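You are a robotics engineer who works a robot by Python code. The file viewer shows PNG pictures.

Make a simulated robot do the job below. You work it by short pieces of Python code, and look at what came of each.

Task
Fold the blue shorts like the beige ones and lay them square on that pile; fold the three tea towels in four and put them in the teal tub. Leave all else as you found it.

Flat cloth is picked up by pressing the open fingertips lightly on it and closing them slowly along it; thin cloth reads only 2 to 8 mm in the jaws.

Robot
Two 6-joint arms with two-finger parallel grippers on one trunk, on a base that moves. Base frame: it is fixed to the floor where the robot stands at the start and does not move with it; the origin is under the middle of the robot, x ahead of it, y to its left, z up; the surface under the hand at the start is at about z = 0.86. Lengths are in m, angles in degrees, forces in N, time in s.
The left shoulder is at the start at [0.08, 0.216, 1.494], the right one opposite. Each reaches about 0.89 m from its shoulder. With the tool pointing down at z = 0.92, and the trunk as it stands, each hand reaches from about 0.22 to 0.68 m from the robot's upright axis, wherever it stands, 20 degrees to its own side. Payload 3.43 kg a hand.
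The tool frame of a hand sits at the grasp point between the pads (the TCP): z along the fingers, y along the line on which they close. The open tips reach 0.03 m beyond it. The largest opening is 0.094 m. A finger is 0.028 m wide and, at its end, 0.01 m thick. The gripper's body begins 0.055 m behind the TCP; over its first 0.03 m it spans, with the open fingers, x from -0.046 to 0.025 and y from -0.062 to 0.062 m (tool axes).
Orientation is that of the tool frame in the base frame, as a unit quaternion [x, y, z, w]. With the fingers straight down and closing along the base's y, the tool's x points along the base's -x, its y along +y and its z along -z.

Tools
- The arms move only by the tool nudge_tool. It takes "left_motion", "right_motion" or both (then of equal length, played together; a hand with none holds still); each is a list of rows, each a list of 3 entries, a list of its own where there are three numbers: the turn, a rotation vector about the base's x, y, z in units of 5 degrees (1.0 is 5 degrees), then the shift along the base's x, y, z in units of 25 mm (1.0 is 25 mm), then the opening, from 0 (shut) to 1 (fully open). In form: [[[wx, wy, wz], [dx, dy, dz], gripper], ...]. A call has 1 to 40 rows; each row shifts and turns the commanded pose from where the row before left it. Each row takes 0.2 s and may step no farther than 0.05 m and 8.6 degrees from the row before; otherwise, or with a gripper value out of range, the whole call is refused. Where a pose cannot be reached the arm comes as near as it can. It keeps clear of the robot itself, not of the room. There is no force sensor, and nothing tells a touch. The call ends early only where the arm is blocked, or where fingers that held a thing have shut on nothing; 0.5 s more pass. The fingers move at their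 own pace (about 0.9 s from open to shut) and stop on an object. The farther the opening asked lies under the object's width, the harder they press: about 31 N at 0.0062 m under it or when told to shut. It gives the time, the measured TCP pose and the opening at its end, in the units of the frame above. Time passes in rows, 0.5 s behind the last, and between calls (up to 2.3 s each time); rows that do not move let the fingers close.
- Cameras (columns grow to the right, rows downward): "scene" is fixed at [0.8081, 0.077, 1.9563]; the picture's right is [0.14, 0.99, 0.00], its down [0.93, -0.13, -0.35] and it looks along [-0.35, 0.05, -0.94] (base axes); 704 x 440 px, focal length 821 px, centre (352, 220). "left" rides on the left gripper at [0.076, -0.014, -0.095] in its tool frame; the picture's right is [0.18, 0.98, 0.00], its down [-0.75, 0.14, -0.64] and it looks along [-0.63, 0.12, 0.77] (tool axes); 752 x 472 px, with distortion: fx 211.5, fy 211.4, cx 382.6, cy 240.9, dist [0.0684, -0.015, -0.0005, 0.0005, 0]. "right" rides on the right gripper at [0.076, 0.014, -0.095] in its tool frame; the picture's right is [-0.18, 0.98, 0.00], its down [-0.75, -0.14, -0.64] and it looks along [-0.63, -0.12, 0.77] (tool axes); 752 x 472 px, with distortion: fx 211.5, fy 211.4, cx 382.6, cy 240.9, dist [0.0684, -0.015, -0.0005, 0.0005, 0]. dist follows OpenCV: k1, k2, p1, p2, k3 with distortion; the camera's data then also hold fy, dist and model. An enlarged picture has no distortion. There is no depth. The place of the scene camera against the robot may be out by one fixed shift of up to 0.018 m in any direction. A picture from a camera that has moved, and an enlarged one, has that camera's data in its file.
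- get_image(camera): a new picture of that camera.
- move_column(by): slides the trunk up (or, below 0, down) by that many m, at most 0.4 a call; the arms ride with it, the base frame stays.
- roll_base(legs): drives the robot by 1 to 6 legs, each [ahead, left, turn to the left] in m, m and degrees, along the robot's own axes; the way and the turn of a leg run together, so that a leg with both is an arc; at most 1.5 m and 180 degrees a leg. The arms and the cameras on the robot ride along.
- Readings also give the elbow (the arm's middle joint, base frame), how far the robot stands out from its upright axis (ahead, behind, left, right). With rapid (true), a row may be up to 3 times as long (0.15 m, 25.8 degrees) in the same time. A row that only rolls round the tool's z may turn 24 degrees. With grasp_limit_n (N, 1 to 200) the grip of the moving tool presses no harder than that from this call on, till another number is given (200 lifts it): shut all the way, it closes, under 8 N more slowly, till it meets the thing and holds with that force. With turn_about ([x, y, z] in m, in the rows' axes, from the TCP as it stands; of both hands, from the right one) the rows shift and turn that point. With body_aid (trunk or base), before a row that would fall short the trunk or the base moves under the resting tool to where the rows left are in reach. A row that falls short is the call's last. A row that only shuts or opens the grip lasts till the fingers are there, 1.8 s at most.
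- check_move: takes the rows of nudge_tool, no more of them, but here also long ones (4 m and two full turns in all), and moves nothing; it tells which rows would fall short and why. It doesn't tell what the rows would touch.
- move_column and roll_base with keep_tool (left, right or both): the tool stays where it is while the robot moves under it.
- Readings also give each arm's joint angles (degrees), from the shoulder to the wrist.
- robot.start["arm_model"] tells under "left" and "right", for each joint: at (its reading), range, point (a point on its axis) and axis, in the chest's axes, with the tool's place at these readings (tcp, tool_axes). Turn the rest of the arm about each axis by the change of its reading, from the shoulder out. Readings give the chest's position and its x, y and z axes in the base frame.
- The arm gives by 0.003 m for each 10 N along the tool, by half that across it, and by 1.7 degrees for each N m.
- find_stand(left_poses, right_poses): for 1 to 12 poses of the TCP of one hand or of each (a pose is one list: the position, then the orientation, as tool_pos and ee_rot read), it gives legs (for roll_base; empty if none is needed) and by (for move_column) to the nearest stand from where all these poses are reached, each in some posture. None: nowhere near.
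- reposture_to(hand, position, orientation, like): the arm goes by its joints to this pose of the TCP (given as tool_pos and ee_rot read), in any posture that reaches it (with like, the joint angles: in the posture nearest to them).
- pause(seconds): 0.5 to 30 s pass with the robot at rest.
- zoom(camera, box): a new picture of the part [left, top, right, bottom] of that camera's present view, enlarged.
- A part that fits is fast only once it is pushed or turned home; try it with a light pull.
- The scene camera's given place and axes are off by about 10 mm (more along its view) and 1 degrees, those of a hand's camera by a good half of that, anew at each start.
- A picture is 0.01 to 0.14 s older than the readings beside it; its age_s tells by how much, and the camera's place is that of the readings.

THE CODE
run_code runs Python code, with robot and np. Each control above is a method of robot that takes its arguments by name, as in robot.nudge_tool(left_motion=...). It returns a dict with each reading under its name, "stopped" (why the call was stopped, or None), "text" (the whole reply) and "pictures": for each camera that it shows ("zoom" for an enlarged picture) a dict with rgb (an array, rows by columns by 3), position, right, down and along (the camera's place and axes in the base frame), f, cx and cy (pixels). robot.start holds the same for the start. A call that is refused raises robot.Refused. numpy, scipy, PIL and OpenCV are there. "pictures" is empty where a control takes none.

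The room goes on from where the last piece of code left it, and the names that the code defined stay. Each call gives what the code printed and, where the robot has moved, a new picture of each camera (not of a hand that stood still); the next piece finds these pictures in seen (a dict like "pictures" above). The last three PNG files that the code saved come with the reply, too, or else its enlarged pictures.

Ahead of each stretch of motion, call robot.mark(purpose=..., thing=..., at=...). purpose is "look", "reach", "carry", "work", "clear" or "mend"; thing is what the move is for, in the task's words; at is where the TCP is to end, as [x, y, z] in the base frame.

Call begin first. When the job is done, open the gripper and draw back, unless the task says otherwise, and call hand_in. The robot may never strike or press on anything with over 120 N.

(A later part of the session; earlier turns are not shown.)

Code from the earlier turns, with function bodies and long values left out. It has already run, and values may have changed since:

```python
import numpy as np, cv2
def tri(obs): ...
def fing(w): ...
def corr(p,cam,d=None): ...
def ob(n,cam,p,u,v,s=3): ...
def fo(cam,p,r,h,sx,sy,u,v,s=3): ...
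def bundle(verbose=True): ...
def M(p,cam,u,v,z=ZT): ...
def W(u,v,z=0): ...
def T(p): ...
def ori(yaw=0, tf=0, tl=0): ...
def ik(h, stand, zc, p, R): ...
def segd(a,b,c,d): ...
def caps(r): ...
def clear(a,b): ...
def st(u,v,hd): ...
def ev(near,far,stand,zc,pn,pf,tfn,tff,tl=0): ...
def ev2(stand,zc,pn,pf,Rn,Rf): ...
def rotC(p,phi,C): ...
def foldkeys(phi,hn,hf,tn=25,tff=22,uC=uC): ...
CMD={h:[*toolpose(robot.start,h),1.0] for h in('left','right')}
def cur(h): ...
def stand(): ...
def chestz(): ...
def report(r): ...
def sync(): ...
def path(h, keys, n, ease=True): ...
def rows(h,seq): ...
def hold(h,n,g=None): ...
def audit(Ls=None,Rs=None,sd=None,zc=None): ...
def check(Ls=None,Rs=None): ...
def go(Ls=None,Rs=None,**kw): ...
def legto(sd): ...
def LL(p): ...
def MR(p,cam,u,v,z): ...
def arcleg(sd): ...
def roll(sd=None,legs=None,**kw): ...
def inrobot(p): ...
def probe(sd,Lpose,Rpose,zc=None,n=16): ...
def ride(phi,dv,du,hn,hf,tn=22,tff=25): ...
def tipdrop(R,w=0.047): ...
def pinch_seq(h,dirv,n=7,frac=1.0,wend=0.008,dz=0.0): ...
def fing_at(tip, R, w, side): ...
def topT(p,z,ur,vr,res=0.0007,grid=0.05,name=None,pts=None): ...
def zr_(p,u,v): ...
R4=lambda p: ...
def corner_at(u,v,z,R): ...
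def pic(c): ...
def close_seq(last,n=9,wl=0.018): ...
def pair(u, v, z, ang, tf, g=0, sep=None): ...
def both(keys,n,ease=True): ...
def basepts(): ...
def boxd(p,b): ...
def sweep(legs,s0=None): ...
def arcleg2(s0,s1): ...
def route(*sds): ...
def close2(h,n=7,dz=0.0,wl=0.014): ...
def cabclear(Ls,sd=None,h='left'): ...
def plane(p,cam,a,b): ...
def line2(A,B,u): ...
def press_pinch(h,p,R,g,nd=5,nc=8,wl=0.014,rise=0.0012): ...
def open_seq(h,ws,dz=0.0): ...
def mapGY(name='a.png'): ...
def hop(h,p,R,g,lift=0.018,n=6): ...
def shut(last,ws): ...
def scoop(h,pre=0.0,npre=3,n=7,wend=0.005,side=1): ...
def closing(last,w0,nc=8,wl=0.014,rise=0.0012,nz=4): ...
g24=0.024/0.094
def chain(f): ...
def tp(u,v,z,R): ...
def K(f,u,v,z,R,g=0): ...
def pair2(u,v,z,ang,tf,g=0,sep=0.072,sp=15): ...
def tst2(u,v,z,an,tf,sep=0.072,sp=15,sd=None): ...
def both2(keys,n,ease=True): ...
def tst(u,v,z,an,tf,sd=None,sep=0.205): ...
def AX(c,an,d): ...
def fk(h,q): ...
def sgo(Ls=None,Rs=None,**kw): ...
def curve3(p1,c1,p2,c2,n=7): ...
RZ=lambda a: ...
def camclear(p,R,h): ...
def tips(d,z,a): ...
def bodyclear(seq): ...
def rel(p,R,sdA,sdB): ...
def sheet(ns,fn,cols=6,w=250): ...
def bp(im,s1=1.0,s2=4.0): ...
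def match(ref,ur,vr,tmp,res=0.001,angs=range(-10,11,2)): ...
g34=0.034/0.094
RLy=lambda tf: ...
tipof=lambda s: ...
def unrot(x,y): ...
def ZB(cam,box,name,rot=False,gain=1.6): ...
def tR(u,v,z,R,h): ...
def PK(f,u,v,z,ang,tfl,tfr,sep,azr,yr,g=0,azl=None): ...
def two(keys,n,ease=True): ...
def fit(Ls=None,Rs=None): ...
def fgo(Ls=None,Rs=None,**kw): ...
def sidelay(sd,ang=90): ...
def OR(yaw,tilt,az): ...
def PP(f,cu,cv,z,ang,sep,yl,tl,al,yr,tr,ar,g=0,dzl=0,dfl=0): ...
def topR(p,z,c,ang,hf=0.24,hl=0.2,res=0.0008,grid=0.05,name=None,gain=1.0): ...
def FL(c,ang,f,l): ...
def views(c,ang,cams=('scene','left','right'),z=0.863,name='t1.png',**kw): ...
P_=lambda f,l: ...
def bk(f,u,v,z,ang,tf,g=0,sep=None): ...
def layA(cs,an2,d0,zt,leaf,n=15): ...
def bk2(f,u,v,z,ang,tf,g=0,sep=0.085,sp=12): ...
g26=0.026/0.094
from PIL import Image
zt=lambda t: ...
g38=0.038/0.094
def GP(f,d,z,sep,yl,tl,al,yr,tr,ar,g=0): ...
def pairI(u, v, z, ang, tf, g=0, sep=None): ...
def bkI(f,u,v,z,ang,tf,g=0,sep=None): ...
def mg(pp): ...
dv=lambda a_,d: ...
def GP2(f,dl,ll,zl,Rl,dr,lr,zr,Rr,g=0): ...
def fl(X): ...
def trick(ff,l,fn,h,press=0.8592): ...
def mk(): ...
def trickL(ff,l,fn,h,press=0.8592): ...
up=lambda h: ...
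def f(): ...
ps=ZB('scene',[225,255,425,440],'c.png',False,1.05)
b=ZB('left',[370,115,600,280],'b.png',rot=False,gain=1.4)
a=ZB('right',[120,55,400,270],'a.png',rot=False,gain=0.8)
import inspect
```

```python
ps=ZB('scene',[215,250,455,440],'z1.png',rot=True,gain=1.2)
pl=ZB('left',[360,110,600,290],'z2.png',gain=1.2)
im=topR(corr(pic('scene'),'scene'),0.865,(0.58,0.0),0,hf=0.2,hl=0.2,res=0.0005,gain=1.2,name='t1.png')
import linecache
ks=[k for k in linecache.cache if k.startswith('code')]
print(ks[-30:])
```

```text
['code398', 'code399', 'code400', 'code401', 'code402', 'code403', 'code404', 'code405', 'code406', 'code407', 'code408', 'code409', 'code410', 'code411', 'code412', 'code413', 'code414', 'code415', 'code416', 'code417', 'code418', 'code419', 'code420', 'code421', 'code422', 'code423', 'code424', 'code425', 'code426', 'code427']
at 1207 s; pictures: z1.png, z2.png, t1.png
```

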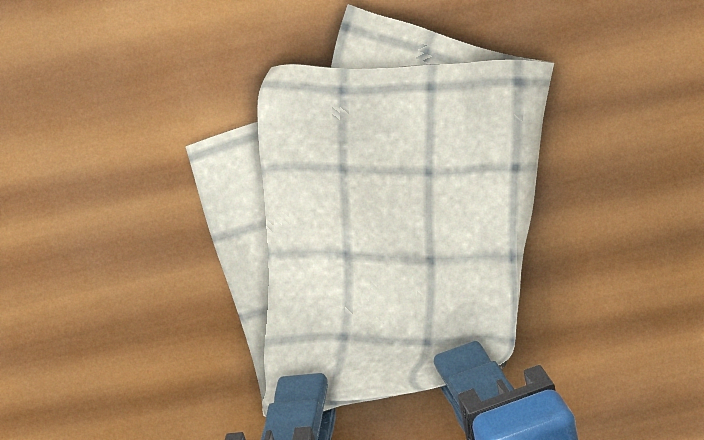

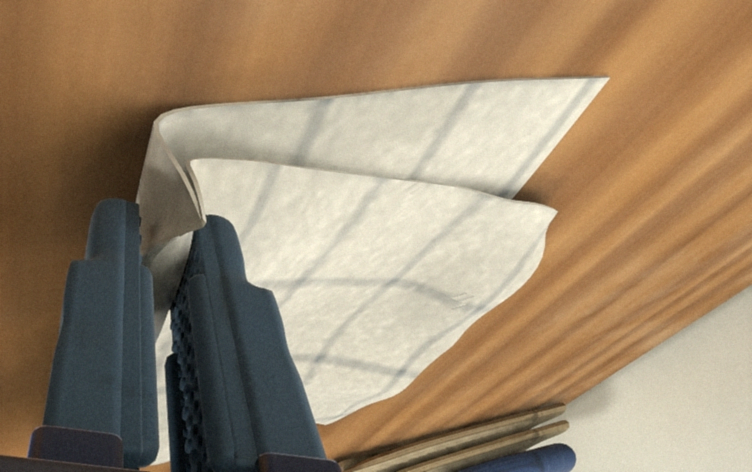

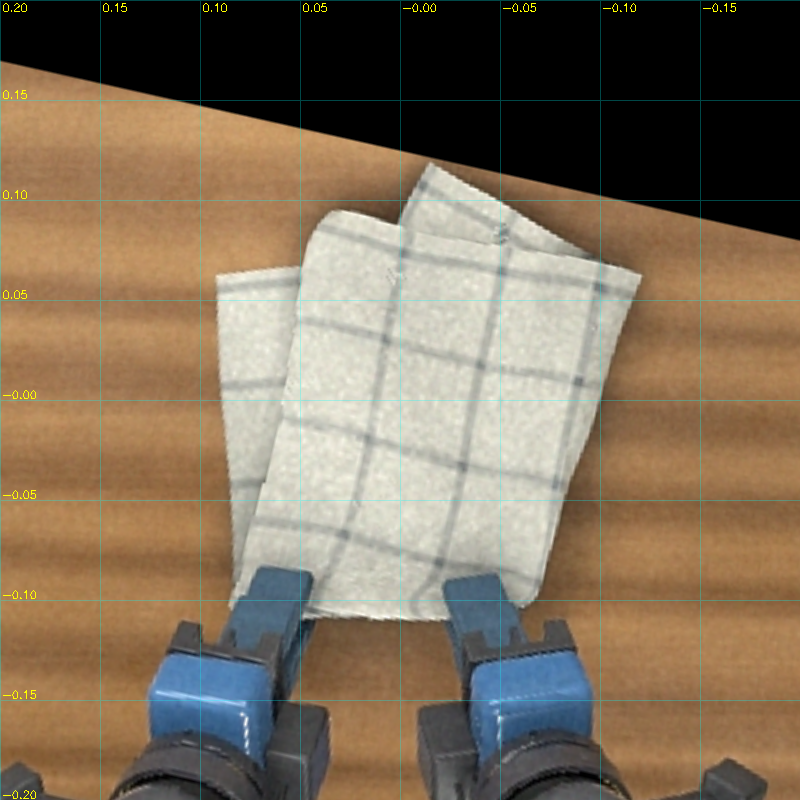

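```python
ks=sorted([k for k in linecache.cache if k.startswith('code')],key=lambda k:int(k[4:]))
out=[]
for k in ks:
    src=''.join(linecache.cache[k][2])
    if int(k[4:])>=372 and ('fgo(' in src or 'sgo(' in src): out.append('#### '+k+'\n'+src)
s='\n'.join(out); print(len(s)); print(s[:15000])
```

```text
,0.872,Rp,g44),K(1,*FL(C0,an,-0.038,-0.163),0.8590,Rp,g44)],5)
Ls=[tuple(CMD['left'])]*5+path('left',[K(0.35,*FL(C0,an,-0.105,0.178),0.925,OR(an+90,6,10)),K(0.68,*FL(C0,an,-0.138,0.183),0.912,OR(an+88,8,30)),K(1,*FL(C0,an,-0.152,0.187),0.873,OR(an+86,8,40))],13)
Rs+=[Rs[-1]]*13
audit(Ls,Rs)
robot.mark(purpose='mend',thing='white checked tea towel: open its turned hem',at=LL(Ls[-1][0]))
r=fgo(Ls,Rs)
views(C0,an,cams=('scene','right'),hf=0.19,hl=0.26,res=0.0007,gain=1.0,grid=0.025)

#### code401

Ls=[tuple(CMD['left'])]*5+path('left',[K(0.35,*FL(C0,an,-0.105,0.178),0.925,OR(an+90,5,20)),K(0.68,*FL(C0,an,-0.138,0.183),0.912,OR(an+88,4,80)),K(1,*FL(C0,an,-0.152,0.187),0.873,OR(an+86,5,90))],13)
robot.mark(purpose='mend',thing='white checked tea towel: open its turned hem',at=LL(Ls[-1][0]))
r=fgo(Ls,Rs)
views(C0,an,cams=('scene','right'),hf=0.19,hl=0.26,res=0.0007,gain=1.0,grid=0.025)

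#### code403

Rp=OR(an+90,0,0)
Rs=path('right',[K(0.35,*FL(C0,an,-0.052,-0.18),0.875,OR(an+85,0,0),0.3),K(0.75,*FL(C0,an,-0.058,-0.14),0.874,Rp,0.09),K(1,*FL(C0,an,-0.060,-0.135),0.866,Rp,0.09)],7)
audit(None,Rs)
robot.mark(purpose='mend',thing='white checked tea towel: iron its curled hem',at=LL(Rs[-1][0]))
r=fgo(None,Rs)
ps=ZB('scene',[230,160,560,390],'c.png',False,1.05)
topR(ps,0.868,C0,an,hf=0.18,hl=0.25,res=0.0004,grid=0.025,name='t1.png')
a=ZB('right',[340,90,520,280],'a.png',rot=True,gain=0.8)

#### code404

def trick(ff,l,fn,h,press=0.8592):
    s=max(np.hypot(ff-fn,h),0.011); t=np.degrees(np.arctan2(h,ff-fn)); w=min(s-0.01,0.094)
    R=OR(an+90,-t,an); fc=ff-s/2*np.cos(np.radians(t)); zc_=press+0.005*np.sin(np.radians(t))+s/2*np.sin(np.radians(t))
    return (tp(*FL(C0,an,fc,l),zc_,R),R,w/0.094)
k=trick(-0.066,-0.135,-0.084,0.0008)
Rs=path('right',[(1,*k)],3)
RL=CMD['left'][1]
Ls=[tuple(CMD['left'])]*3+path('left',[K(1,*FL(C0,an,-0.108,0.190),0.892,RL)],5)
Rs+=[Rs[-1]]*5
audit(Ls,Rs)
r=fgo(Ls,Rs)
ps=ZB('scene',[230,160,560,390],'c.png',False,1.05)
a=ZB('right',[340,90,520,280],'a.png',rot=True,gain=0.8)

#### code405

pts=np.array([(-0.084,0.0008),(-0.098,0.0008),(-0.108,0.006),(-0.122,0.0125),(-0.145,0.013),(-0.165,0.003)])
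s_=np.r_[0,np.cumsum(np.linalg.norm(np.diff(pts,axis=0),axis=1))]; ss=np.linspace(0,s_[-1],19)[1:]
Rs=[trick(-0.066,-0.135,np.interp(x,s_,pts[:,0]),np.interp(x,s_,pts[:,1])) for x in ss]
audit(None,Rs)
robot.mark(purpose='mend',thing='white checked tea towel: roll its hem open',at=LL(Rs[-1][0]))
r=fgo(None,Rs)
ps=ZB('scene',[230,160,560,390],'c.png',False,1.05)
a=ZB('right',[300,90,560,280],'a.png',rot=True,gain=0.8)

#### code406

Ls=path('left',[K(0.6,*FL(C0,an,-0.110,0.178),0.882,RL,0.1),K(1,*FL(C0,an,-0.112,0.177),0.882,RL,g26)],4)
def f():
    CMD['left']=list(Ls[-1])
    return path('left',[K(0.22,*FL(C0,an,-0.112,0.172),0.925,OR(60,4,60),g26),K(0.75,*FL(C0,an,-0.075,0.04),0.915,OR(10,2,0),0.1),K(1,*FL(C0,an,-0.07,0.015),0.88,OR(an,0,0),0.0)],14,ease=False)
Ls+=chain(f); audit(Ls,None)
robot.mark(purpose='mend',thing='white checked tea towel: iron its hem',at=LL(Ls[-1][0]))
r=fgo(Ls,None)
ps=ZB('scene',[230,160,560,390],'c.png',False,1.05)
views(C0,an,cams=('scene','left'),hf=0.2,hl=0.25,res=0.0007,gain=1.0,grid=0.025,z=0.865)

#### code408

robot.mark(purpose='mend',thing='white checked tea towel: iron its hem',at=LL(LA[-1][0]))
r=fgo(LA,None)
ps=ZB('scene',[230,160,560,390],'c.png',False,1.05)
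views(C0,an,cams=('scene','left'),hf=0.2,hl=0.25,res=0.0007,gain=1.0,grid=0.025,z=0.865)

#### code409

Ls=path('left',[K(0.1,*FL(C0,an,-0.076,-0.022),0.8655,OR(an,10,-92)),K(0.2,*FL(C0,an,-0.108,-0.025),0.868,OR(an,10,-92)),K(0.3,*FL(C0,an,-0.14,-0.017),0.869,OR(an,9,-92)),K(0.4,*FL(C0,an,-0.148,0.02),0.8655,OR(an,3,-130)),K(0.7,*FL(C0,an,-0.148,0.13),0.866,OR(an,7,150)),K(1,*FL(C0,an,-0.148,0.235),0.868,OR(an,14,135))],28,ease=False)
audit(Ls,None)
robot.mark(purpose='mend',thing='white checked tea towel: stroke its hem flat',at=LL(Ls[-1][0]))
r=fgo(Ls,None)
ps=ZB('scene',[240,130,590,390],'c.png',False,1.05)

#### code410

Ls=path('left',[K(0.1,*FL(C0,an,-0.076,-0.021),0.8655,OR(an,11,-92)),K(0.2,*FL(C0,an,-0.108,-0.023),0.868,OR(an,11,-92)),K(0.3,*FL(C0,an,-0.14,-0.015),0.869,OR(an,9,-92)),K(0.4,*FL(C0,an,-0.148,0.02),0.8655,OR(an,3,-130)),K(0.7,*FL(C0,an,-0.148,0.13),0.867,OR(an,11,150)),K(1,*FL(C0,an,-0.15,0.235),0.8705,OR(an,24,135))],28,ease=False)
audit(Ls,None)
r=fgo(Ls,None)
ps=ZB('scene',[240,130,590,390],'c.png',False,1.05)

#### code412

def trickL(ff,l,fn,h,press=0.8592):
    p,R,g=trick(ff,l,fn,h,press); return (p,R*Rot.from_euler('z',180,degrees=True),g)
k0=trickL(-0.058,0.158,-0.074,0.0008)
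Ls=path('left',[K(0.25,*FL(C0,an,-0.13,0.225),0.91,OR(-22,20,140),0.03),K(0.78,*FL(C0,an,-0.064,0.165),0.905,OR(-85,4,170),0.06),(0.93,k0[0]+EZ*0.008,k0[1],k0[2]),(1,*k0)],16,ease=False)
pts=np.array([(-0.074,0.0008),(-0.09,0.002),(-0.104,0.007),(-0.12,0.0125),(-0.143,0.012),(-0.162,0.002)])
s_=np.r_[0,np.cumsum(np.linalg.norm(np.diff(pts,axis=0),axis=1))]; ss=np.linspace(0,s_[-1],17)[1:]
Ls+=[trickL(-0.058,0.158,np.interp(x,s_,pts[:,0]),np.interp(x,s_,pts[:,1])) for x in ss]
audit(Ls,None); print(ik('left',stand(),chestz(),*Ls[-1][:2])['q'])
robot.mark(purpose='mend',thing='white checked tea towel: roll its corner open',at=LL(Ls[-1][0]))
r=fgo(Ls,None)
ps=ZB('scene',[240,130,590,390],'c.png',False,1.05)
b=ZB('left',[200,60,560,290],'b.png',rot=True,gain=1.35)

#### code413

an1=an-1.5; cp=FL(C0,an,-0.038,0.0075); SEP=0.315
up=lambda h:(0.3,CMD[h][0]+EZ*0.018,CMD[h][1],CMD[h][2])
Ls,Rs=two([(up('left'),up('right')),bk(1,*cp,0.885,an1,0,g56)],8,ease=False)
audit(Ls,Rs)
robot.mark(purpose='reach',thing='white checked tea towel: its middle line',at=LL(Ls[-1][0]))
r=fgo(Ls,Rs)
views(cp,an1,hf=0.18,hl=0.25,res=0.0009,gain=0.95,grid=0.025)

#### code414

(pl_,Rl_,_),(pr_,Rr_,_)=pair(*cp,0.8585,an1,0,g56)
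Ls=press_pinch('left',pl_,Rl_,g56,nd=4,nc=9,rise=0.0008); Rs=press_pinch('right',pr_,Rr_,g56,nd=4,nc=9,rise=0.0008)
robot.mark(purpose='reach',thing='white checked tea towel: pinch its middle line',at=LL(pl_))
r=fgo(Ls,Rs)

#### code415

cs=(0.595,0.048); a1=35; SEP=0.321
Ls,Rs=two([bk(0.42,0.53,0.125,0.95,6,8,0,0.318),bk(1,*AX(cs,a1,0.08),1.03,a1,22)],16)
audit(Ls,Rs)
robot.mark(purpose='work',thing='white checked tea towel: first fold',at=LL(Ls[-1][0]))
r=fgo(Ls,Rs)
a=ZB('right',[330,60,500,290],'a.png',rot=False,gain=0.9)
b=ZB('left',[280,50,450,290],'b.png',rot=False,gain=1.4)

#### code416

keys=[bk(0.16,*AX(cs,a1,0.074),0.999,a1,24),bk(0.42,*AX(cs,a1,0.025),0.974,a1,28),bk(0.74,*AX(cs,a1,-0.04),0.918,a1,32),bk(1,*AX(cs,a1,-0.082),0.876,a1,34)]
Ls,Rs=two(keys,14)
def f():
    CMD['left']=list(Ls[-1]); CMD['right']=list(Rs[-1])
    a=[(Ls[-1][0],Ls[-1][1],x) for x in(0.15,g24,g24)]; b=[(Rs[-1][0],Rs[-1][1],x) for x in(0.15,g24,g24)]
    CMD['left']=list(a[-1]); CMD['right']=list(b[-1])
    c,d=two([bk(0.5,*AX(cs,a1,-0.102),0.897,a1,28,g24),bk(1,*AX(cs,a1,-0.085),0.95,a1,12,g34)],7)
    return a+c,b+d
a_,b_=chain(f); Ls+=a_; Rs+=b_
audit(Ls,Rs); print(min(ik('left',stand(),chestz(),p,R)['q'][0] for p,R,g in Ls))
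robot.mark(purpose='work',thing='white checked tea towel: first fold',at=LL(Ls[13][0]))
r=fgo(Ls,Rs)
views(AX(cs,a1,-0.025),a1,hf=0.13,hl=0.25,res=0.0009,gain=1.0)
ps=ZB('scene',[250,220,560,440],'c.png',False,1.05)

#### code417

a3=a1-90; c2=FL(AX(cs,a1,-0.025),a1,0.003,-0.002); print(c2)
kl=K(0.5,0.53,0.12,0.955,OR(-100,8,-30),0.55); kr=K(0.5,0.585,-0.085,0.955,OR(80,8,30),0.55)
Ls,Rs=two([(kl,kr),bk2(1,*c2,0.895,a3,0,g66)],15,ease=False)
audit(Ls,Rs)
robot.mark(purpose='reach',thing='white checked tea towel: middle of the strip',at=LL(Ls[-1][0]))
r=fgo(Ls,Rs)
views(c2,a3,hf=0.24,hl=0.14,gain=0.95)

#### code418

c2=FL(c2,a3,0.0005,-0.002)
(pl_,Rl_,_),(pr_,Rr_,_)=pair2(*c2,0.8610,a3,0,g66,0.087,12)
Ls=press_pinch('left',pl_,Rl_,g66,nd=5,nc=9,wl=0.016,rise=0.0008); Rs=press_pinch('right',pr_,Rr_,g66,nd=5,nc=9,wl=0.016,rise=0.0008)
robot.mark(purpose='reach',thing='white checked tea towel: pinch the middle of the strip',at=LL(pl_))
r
at 1207 s; pictures: none, as the robot has not moved
```

```python
print(s[15000:])
out=[]
for k in ks:
    src=''.join(linecache.cache[k][2])
    if 335<=int(k[4:])<372 and ('fgo(' in src or 'sgo(' in src): out.append('#### '+k+'\n'+src)
s2='\n'.join(out); print(len(s2))
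```

```text
=fgo(Ls,Rs)
Ls,Rs=two([bk2(0.35,0.58,0.035,0.96,-52,10,0,0.088),bk2(0.65,0.62,0.015,1.07,-34,28,0,0.089),bk2(1,0.655,-0.026,1.15,0,36,0,0.09)],18)
audit(Ls,Rs)
a=ZB('right',[320,150,440,240],'a.png',rot=True,gain=0.9)
b=ZB('left',[335,145,465,240],'b.png',rot=True,gain=1.4)

#### code419

robot.mark(purpose='work',thing='white checked tea towel: second fold',at=LL(Ls[-1][0]))
r=fgo(Ls,Rs)
a=ZB('right',[320,20,600,290],'a.png',rot=False,gain=0.95)
b=ZB('left',[190,0,450,290],'b.png',rot=False,gain=1.4)
ps=ZB('scene',[215,325,405,440],'c.png',False,1.05)

#### code421

vv=0.01
keys=[bk2(0.28,0.668,vv,1.068,0,34,0,0.09),bk2(0.48,0.628,vv,1.028,0,33,0,0.09),bk2(0.76,0.553,vv,0.945,0,28,0,0.09),bk2(1,0.488,vv,0.880,0,20,0,0.09)]
Ls,Rs=two(keys,20)
audit(Ls,Rs)
robot.mark(purpose='mend',thing='white checked tea towel: lay it down to square it',at=LL(Ls[-1][0]))
r=fgo(Ls,Rs)
views((0.57,vv),0,z=0.868,hf=0.15,hl=0.16,res=0.0006,gain=1.0,grid=0.025)

#### code428
ks=sorted([k for k in linecache.cache if k.startswith('code')],key=lambda k:int(k[4:]))
out=[]
for k in ks:
    src=''.join(linecache.cache[k][2])
    if int(k[4:])>=372 and ('fgo(' in src or 'sgo(' in src): out.append('#### '+k+'\n'+src)
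s='\n'.join(out); print(len(s)); print(s[:15000])

8053
at 1207 s; pictures: none, as the robot has not moved
```

```python
pL,RL,_=CMD['left']; pR,RR,_=CMD['right']
Ls=[(pL,RL,x) for x in(0.2,g26,g26)]; Rs=[(pR,RR,x) for x in(0.14,g24,g24)]
def f():
    CMD['left']=list(Ls[-1]); CMD['right']=list(Rs[-1])
    k1=bk2(0.2,0.468,0.01,0.903,0,14,g26,0.10)
    k2=bk2(0.38,0.475,0.015,0.945,0,8,g34,0.13)
    l=path('left',[k1[0],k2[0],K(0.7,0.54,0.17,0.95,OR(-65,4,0),g38),K(1,0.615,0.20,0.925,OR(-47,0,0),g38)],19)
    r_=path('right',[k1[1],k2[1],K(0.75,0.60,-0.005,0.95,OR(108,4,20),g38),K(1,0.655,0.030,0.912,OR(122,0,0),g38)],19)
    return l,r_
a_,b_=chain(f); Ls+=a_; Rs+=b_
audit(Ls,Rs)
print(ik('left',stand(),chestz(),*Ls[-1][:2])['q'],ik('right',stand(),chestz(),*Rs[-1][:2])['q'])
```

```text
margin L,R [11.4 15.3] at [16 15] clear 0.038 at 0 elbow z 1.128
   left max step 25.9 mm 7.6 deg
   right max step 29.8 mm 4.7 deg
[-2.24199570e+00  8.78892543e+00  0.00000000e+00  9.15186584e+01
  1.03716861e-15 -1.00307584e+02 -4.49580043e+01] [-2.85571852e+01  2.65243284e+01  0.00000000e+00  6.34212782e+01
 -1.28717489e-15 -8.99456066e+01 -9.32428148e+01]
at 1207 s; pictures: none, as the robot has not moved
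```

```python
robot.mark(purpose='mend',thing='white checked tea towel: let go, then its corners to refold it',at=LL(Rs[-1][0]))
r=fgo(Ls,Rs)
a=ZB('right',[290,100,490,270],'a.png',rot=True,gain=0.9)
b=ZB('left',[260,140,520,300],'b.png',rot=True,gain=1.3)
```

```text
t 1221.9 stopped: None | stand [ 0.1253 -0.0012] 0.2 zc 1.4918
   left [0.6147 0.2016 0.9569] w 0.038 err mm [-0.4  1.5  1.9] 0.4 q [-2.9, 8.7, 0.0, 92.0, -0.2, -100.7, -43.9]
   right [0.6542 0.0299 0.944 ] w 0.0382 err mm [-0.7 -0.2  2. ] 0.4 q [-28.1, 26.0, 0.0, 64.8, -0.2, -90.9, -94.1]
at 1222 s; pictures: scene, right, left, a.png, b.png
```

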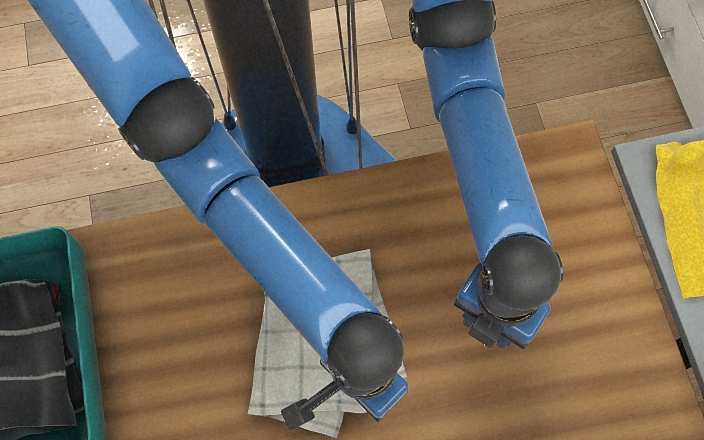

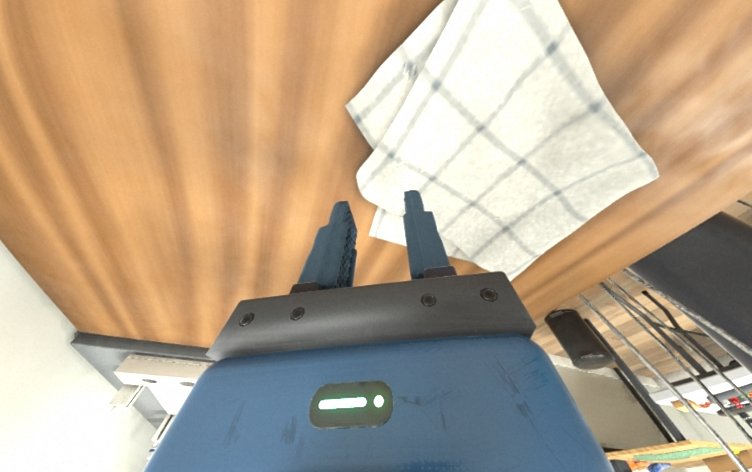

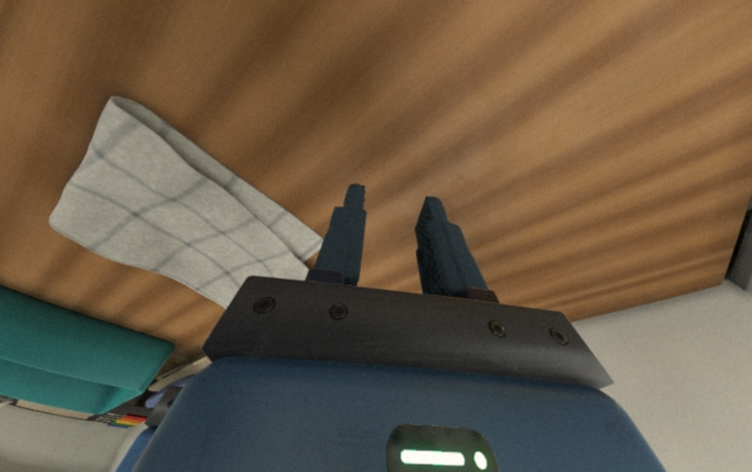

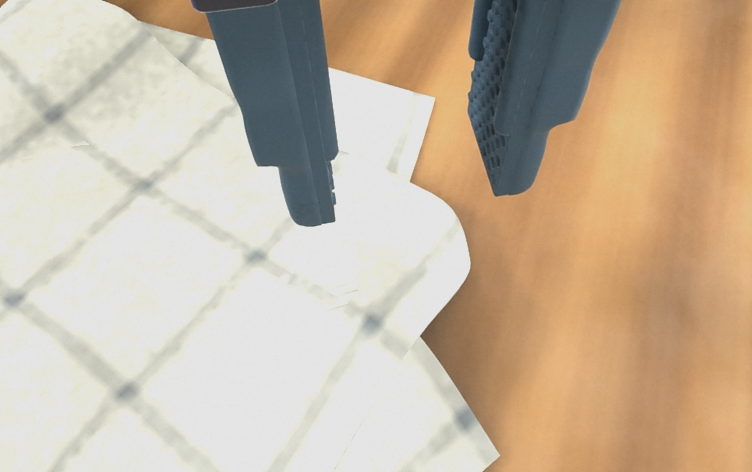

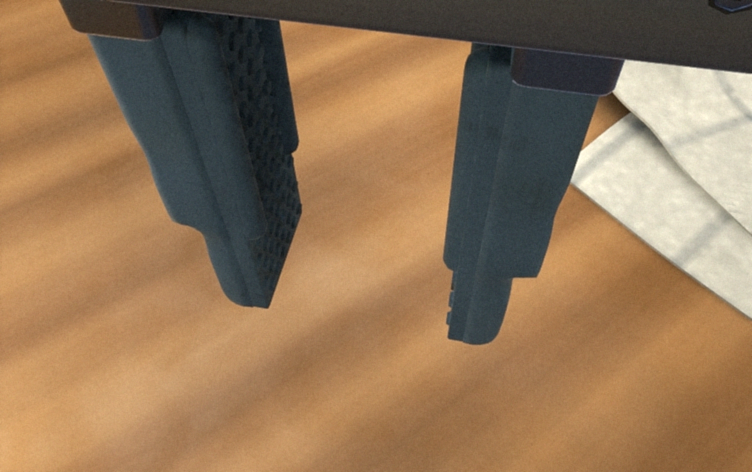

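```python
pr=corr(pic('right'),'right')
ims=[topR(pr,z,(0.655,0.03),0,hf=0.07,hl=0.07,res=0.0003,grid=0.01,gain=0.85) for z in(0.864,0.872,0.880)]
Image.fromarray(np.hstack(ims)).save('t1.png')
ims=[topR(ps,z,(0.655,0.03),0,hf=0.07,hl=0.07,res=0.0003,grid=0.01,gain=1.1) for z in(0.864,0.872,0.880)]
Image.fromarray(np.hstack(ims)).save('t2.png')
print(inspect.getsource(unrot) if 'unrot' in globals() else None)
```

```text
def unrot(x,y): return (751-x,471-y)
at 1222 s; pictures: t1.png, t2.png
```

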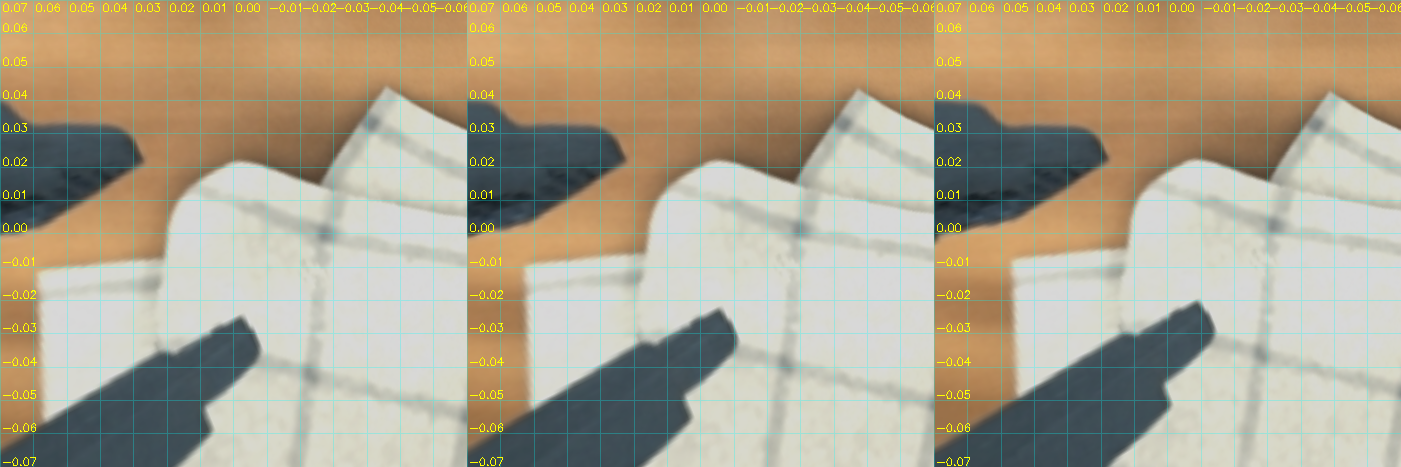

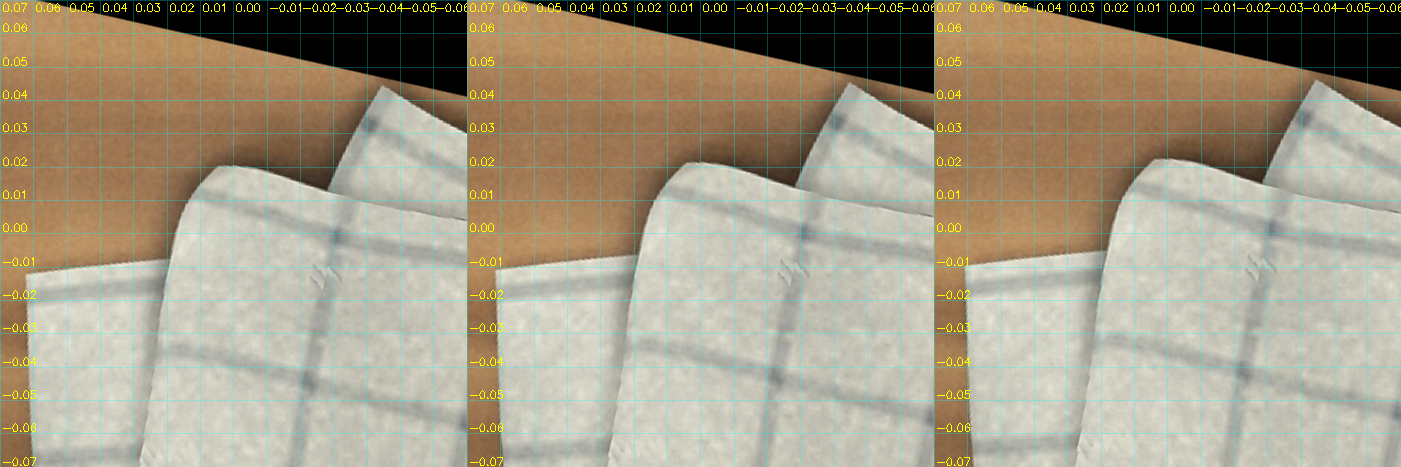

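```python
g28=0.028/0.094; g30=0.030/0.094
cB=FL((0.655,0.03),32,0.0075,0.004); print(cB)
RB=OR(122,4,-148)
Rs=path('right',[K(0.6,*cB,0.882,RB,g30),K(1,*cB,0.8603,RB,g30)],7)
Rs+=closing(Rs[-1],0.030,nc=5,wl=0.012,rise=-0.0006,nz=4)
def f():
    CMD['right']=list(Rs[-1]); return path('right',[K(1,cB[0]-0.012,cB[1]-0.004,0.905,RB)],5)
Rs+=chain(f); audit(None,Rs)
robot.mark(purpose='mend',thing='white checked tea towel: its top corner',at=LL(tp(*cB,0.86,RB)))
r=fgo(None,Rs)
a=ZB('right',[290,100,490,270],'a.png',rot=True,gain=0.9)
b=ZB('left',[130,140,390,300],'b.png',rot=True,gain=1.3)
```

```text
(np.float64(0.6592406836642404), np.float64(0.037366586866374736))
margin L,R [14.7 12.6] at [ 0 16] clear 0.061 at 21 elbow z 1.139
   right max step 11.7 mm 1.3 deg
t 1232.8 stopped: None | stand [ 0.1253 -0.0012] 0.2 zc 1.4918
   left [0.6147 0.2016 0.9575] w 0.038 err mm [-0.4  1.5  2.5] 0.4 q [-2.9, 8.8, 0.0, 92.1, -0.2, -100.7, -43.9]
   right [0.6471 0.0341 0.9359] w 0.0026 err mm [-1.9 -0.5  1. ] 0.3 q [-29.0, 28.4, 0.0, 59.2, -0.4, -91.8, -93.1]
at 1233 s; pictures: scene, right, a.png, b.png
```

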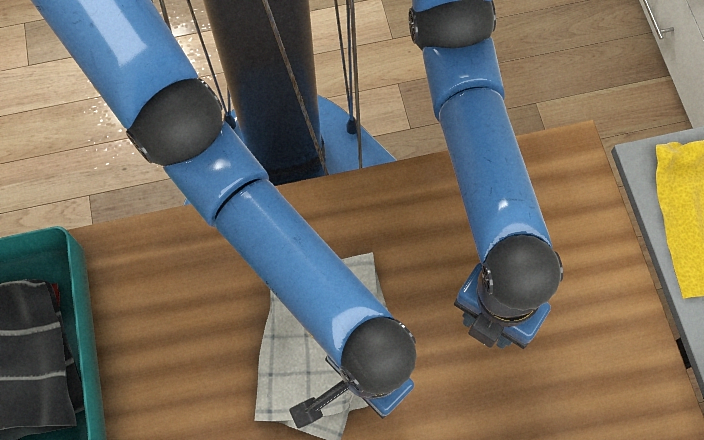

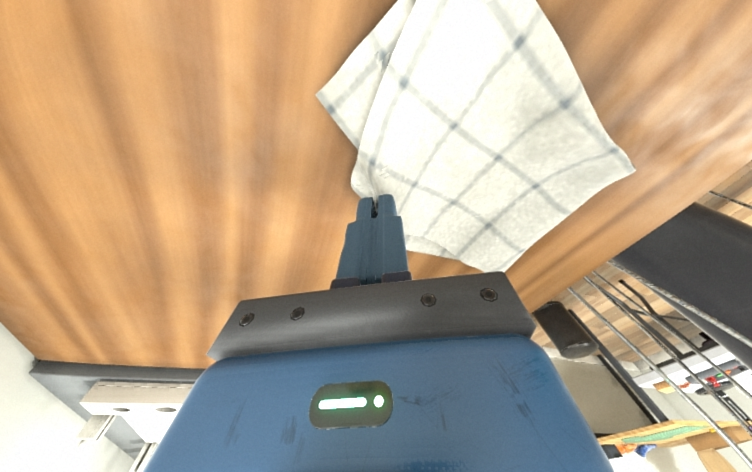

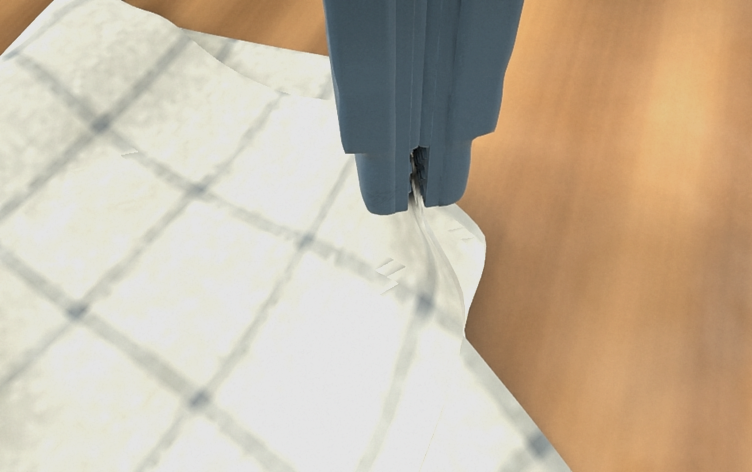

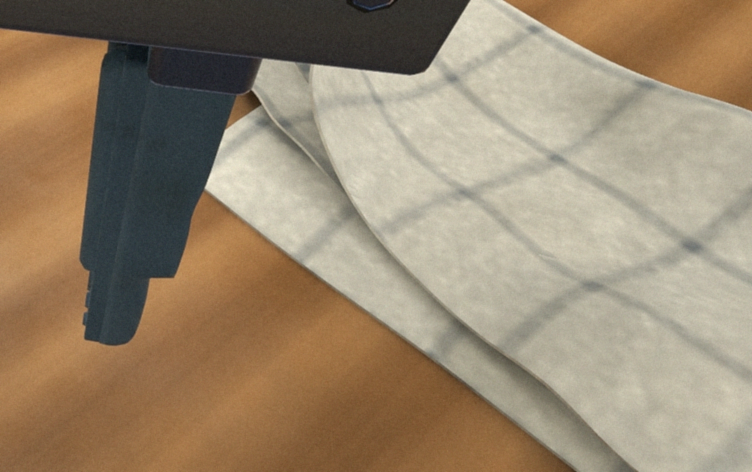

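```python
Rs=path('right',[K(0.45,0.595,0.0,0.975,OR(120,4,0)),K(1,0.50,-0.03,1.015,OR(116,12,10))],13)
RA=OR(-43,2.5,-133)
Ls=path('left',[K(0.35,0.617,0.195,0.924,OR(-47,0,0),g38),K(1,0.633,0.085,0.892,RA,g38)],13)
audit(Ls,Rs); print(ik('right',stand(),chestz(),*Rs[-1][:2])['q'])
robot.mark(purpose='mend',thing='white checked tea towel: open it and reach its bottom corner',at=LL(Ls[-1][0]))
r=fgo(Ls,Rs)
b=ZB('left',[270,100,490,260],'b.png',rot=True,gain=1.3)
pl=corr(pic('left'),'left')
topR(pl,0.8615,(0.62,0.06),0,hf=0.1,hl=0.1,res=0.00025,grid=0.01,gain=1.3,name='t1.png')
```

```text
margin L,R [14.7  7.3] at [ 0 10] clear 0.05 at 12 elbow z 1.128
   left max step 18.8 mm 0.8 deg
   right max step 18.8 mm 1.6 deg
[ -35.68195005   -4.85072958    0.          122.96232486   -5.45201739
 -107.21171845  -82.22954339]
t 1235.8 stopped: None | stand [ 0.1253 -0.0012] 0.2 zc 1.4918
   left [0.6336 0.087  0.924 ] w 0.038 err mm [-0.4  1.   2. ] 0.4 q [-16.5, 15.8, 0.0, 76.5, 2.0, -93.2, -26.5]
   right [ 0.4932 -0.0321  1.046 ] w 0.0026 err mm [-0.5 -1.1  1.7] 0.5 q [-34.6, -5.0, 0.0, 123.6, -5.2, -108.1, -83.6]
at 1236 s; pictures: scene, right, left, b.png, t1.png
```

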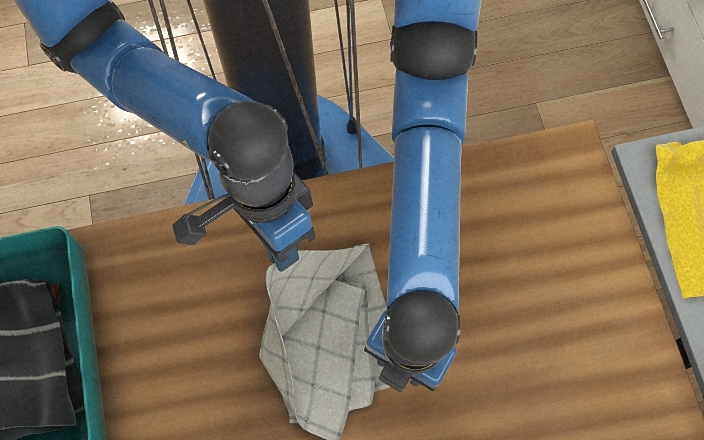

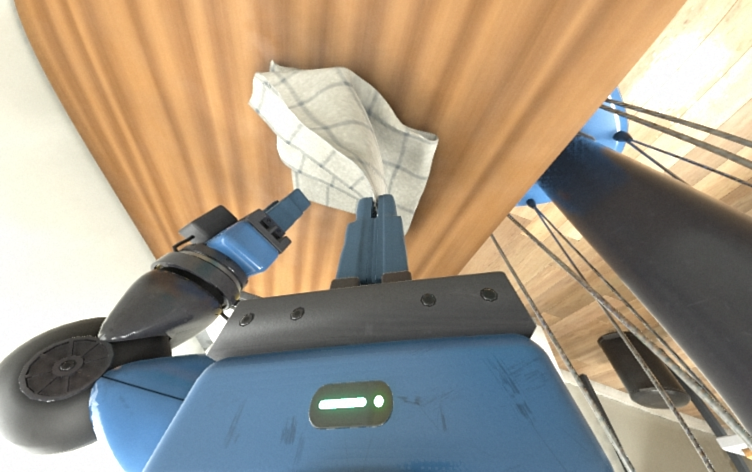

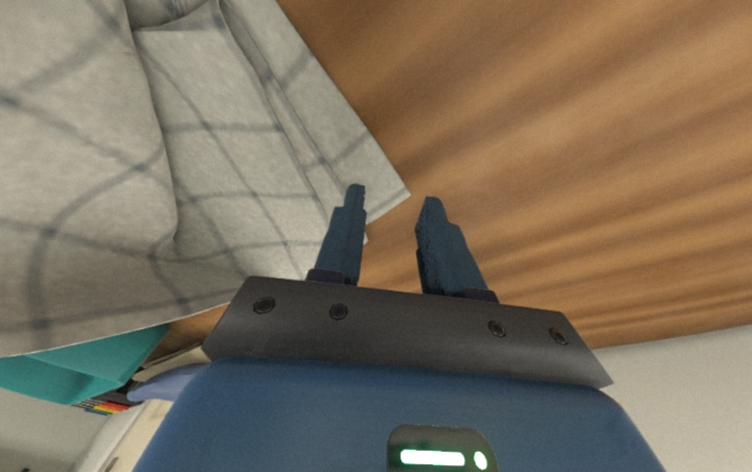

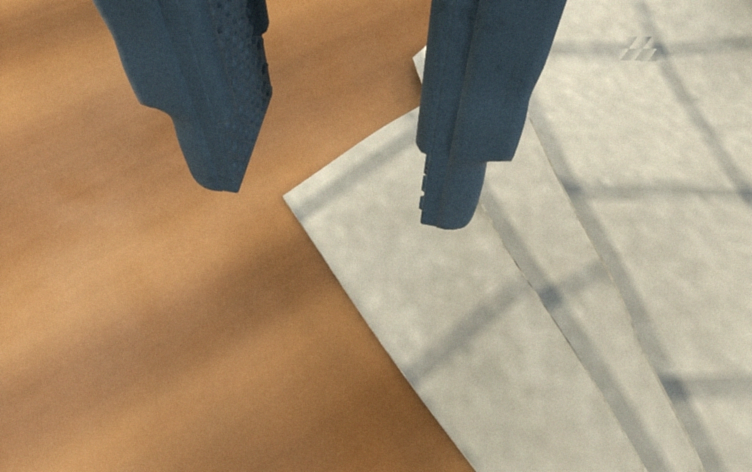

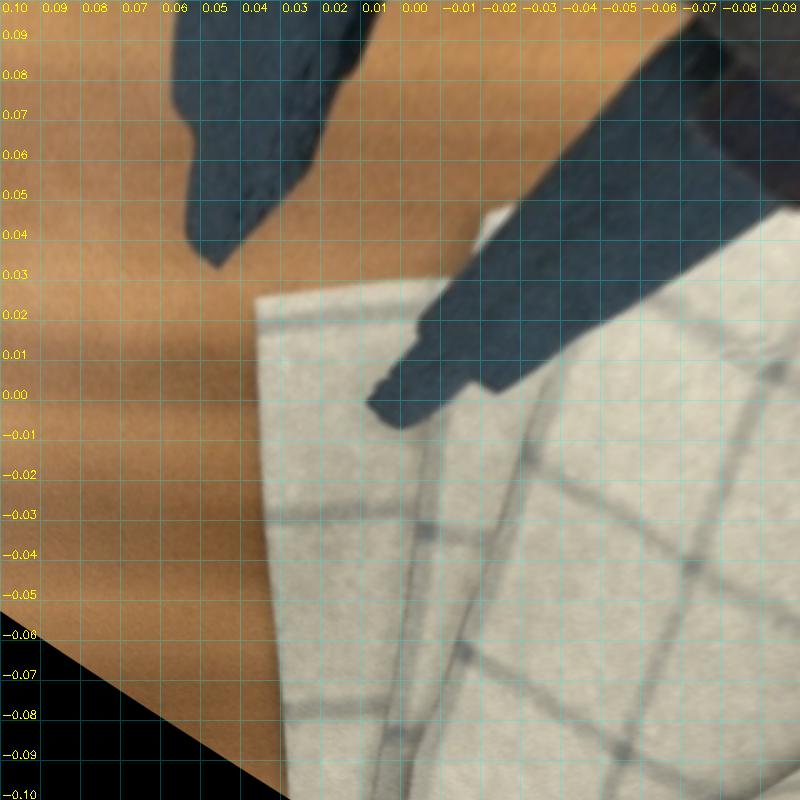

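```python
cA=(0.6352,0.0845)
Ls=path('left',[K(0.6,*cA,0.872,RA,g38),K(1,*cA,0.8592,RA,g38)],5)
Ls+=closing(Ls[-1],0.038,nc=8,wl=0.012,rise=0.0,nz=4)
def f():
    CMD['left']=list(Ls[-1]); return path('left',[K(1,cA[0]-0.008,cA[1]-0.003,0.89,RA)],4)
Ls+=chain(f); audit(Ls,None)
robot.mark(purpose='mend',thing='white checked tea towel: its bottom corner',at=LL(tp(*cA,0.86,RA)))
r=fgo(Ls,None)
b=ZB('left',[290,110,470,250],'b.png',rot=True,gain=1.3)
```

```text
margin L,R [22.   7.8] at [21  0] clear 0.046 at 21 elbow z 1.128
   left max step 9.5 mm 0.0 deg
t 1246.3 stopped: None | stand [ 0.1253 -0.0012] 0.2 zc 1.4918
   left [0.6275 0.0841 0.922 ] w 0.0021 err mm [-0.7  1.5  2. ] 0.6 q [-17.2, 15.1, 0.0, 77.2, 1.8, -93.4, -25.4]
   right [ 0.4935 -0.0318  1.0459] w 0.0026 err mm [-0.3 -0.8  1.6] 0.6 q [-34.6, -5.0, 0.0, 123.5, -5.2, -108.0, -83.6]
at 1246 s; pictures: scene, left, b.png
```

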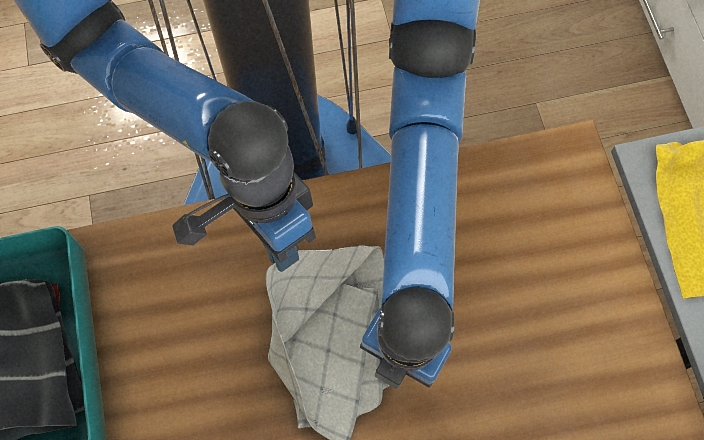

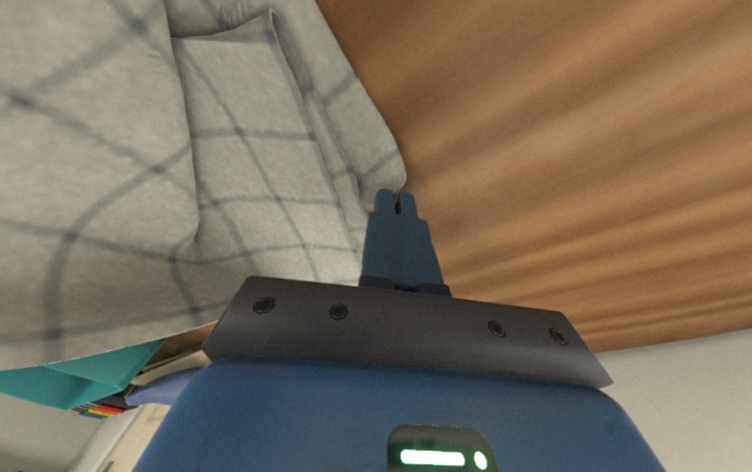

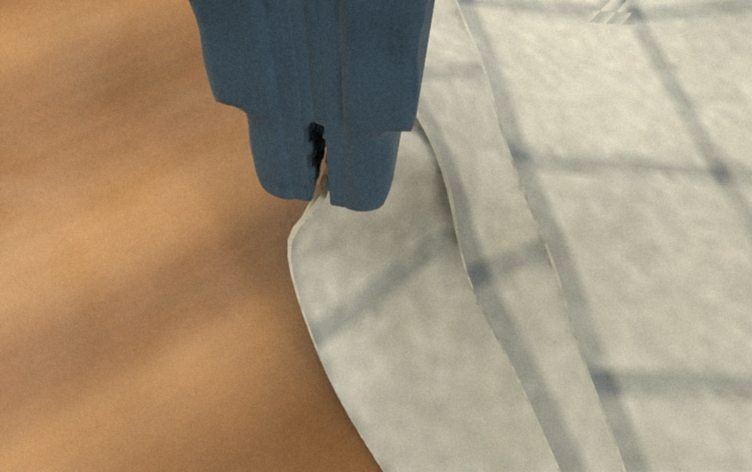

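```python
for an_,C0_ in((0,(0.58,0.03)),(-10,(0.575,0.02)),(8,(0.59,0.04))):
    an=an_; C0=C0_
    print('an',an)
    for d,z,t in((0.145,1.19,38),(0.14,1.148,36),(0.09,1.112,34),(0,1.03,30),(-0.10,0.92,20),(-0.135,0.876,12),(-0.17,0.868,6)):
        l,r_=GP(1,d,z,0.365,an+52,t,an-10,an+125,t,an+10)
        a=ik('left',stand(),chestz(),l[1],l[2]); b=ik('right',stand(),chestz(),r_[1],r_[2])
        print(d,z,round(a['m'],1),np.round(a['q'][[0,1,3,4,5,6]]),round(b['m'],1),np.round(b['q'][[0,1,3,4,5,6]]),round(clear(a,b),3))
```

```text
an 0
0.145 1.19 12.9 [   3.   18.  122.    8. -102.   53.] 13.4 [  -6.   18.  122.    3. -102. -118.] 0.246
0.14 1.148 17.4 [  3.  14. 119.   8. -98.  52.] 18.0 [  -6.   14.  119.    2.  -97. -118.] 0.245
0.09 1.112 19.0 [  3.   5. 124.   8. -96.  52.] 19.7 [  -7.    5.  124.    2.  -95. -117.] 0.244
0 1.03 19.1 [  4. -12. 128.   7. -86.  49.] 19.3 [  -9.  -12.  128.    0.  -86. -115.] 0.241
-0.1 0.92 26.3 [  3. -26. 121.   5. -76.  48.] 26.8 [ -14.  -25.  120.   -2.  -76. -110.] 0.235
-0.135 0.876 32.5 [  2. -26. 115.   3. -77.  50.] 33.1 [ -16.  -25.  114.   -1.  -77. -109.] 0.23
-0.17 0.868 32.2 [  0. -27. 115.   1. -81.  51.] 33.0 [ -18.  -26.  114.   -1.  -82. -107.] 0.226
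an -10
0.145 1.19 14.3 [   1.   21.  116.   13. -101.   47.] 10.5 [  -5.   12.  130.   -3. -104. -112.] 0.246
0.14 1.148 18.4 [  1.  18. 113.  12. -97.  46.] 15.7 [  -5.    8.  127.   -3.  -99. -111.] 0.245
0.09 1.112 19.1 [  2.   9. 119.  12. -96.  45.] 15.8 [  -8.   -1.  131.   -4.  -97. -109.] 0.244
0 1.03 23.9 [  5.  -7. 123.  12. -88.  40.] 14.5 [ -14.  -18.  132.   -7.  -85. -102.] 0.241
-0.1 0.92 30.0 [  7. -20. 117.   9. -79.  34.] 24.2 [-25. -29. 123.  -9. -76. -89.] 0.235
-0.135 0.876 35.2 [  6. -21. 111.   5. -80.  35.] 30.8 [-27. -29. 116.  -6. -77. -87.] 0.23
-0.17 0.868 31.1 [  6. -22. 112.   3. -84.  36.] 31.1 [-30. -29. 116.  -3. -81. -84.] 0.226
an 8
0.145 1.19 12.0 [   5.   15.  125.    4. -103.   57.] 16.3 [  -7.   22.  114.    7.  -99. -123.] 0.246
0.14 1.148 16.8 [  5.  11. 123.   4. -98.  57.] 20.4 [  -7.   19.  111.    6.  -95. -123.] 0.245
0.09 1.112 19.0 [  4.   2. 128.   3. -96.  57.] 21.0 [  -7.   11.  117.    6.  -94. -124.] 0.244
0 1.03 16.6 [  2. -15. 130.   2. -85.  58.] 25.0 [  -7.   -6.  122.    5.  -86. -124.] 0.241
-0.1 0.92 24.7 [ -2. -28. 122.   0. -74.  62.] 30.8 [  -9.  -19.  116.    3.  -78. -124.] 0.235
-0.135 0.876 31.1 [ -4. -28. 116.  -0. -76.  64.] 36.0 [ -10.  -19.  110.    2.  -79. -123.] 0.23
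-0.17 0.868 31.0 [ -6. -30. 116.  -0. -80.  66.] 31.3 [ -11.  -21.  111.    1.  -84. -121.] 0.226
at 1246 s; pictures: none, as the robot has not moved
```

```python
an=0; C0=(0.58,0.03)
e=GP(1,0.13,1.19,0.36,52,36,-10,124,36,10)
Ls=path('left',[K(0.3,0.635,0.11,0.985,OR(-20,6,-20)),K(0.65,0.675,0.17,1.11,OR(20,22,-15)),e[0]],22)
Rs=path('right',[K(0.3,0.535,-0.06,1.05,OR(117,16,10)),K(0.65,0.62,-0.115,1.12,OR(120,26,10)),e[1]],22)
audit(Ls,Rs); print([round(float(np.linalg.norm(tipof(x)-tipof(y))),3) for x,y in zip(Ls,Rs)])
robot.mark(purpose='mend',thing='white checked tea towel: spread it by its long hem',at=LL(Ls[-1][0]))
r=fgo(Ls,Rs)
ps=ZB('scene',[150,300,560,440],'c.png',False,1.05)
```

```text
margin L,R [5.9 5.8] at [13  9] clear 0.048 at 0 elbow z 1.128
   left max step 24.9 mm 7.6 deg
   right max step 21.2 mm 1.9 deg
[0.208, 0.206, 0.204, 0.203, 0.202, 0.203, 0.206, 0.211, 0.221, 0.234, 0.249, 0.266, 0.281, 0.294, 0.306, 0.317, 0.327, 0.336, 0.344, 0.351, 0.356, 0.36]
t 1251.1 stopped: None | stand [ 0.1253 -0.0012] 0.2 zc 1.4918
   left [0.6925 0.2151 1.2161] w 0.0021 err mm [-0.3  2.   1.8] 0.4 q [2.2, 17.5, 0.0, 124.0, 7.3, -106.4, 54.2]
   right [ 0.6919 -0.1533  1.215 ] w 0.0026 err mm [-0.7 -0.3  0.7] 0.4 q [-5.7, 17.2, 0.0, 124.0, 2.2, -105.4, -116.8]
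at 1252 s; pictures: scene, right, left, c.png
```

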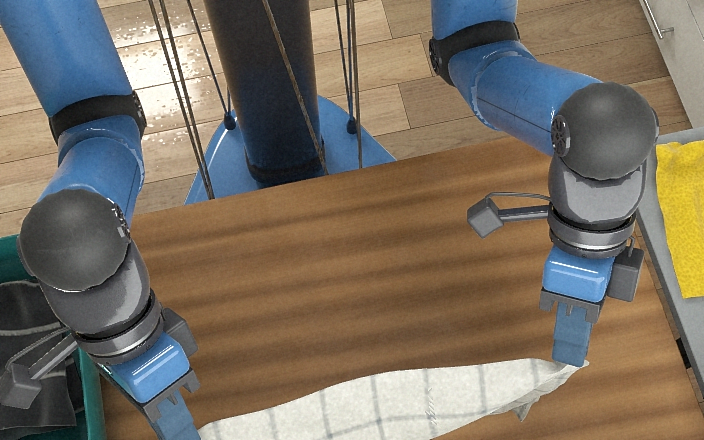

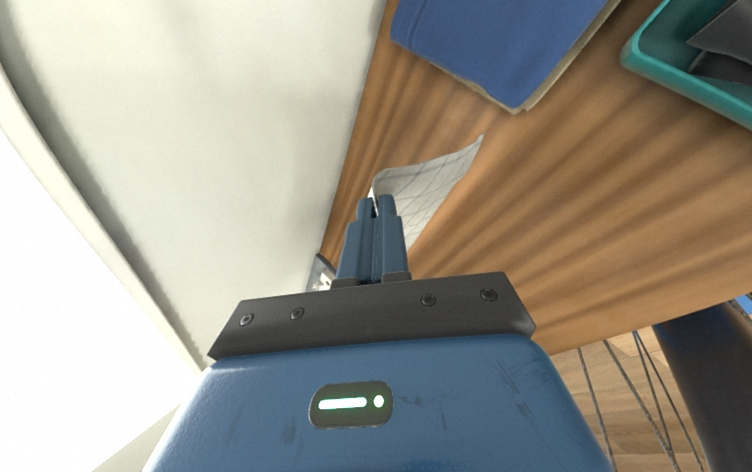

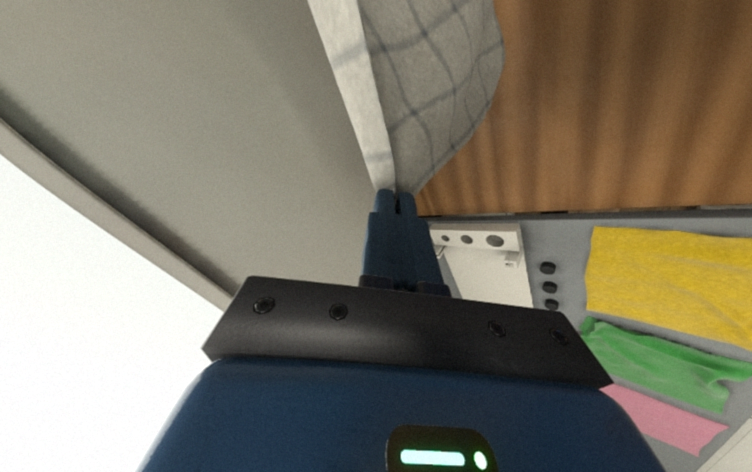

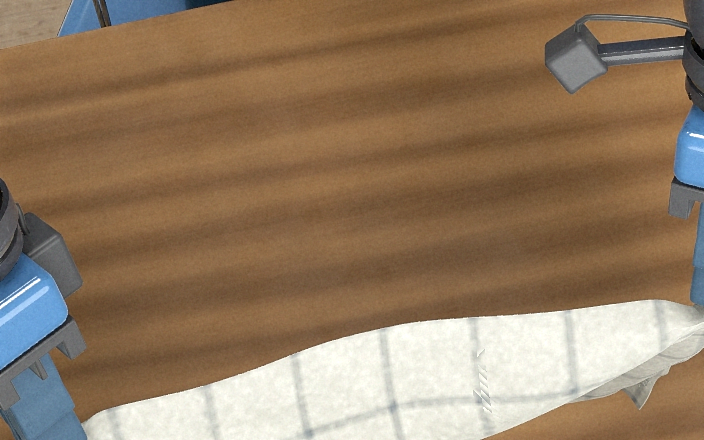

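```python
a=ZB('right',[330,110,520,270],'a.png',rot=True,gain=1.3)
b=ZB('left',[250,0,570,230],'b.png',rot=True,gain=1.5)
ps=ZB('scene',[440,320,632,440],'c.png',False,1.05)
```

```text
at 1252 s; pictures: a.png, b.png, c.png
```

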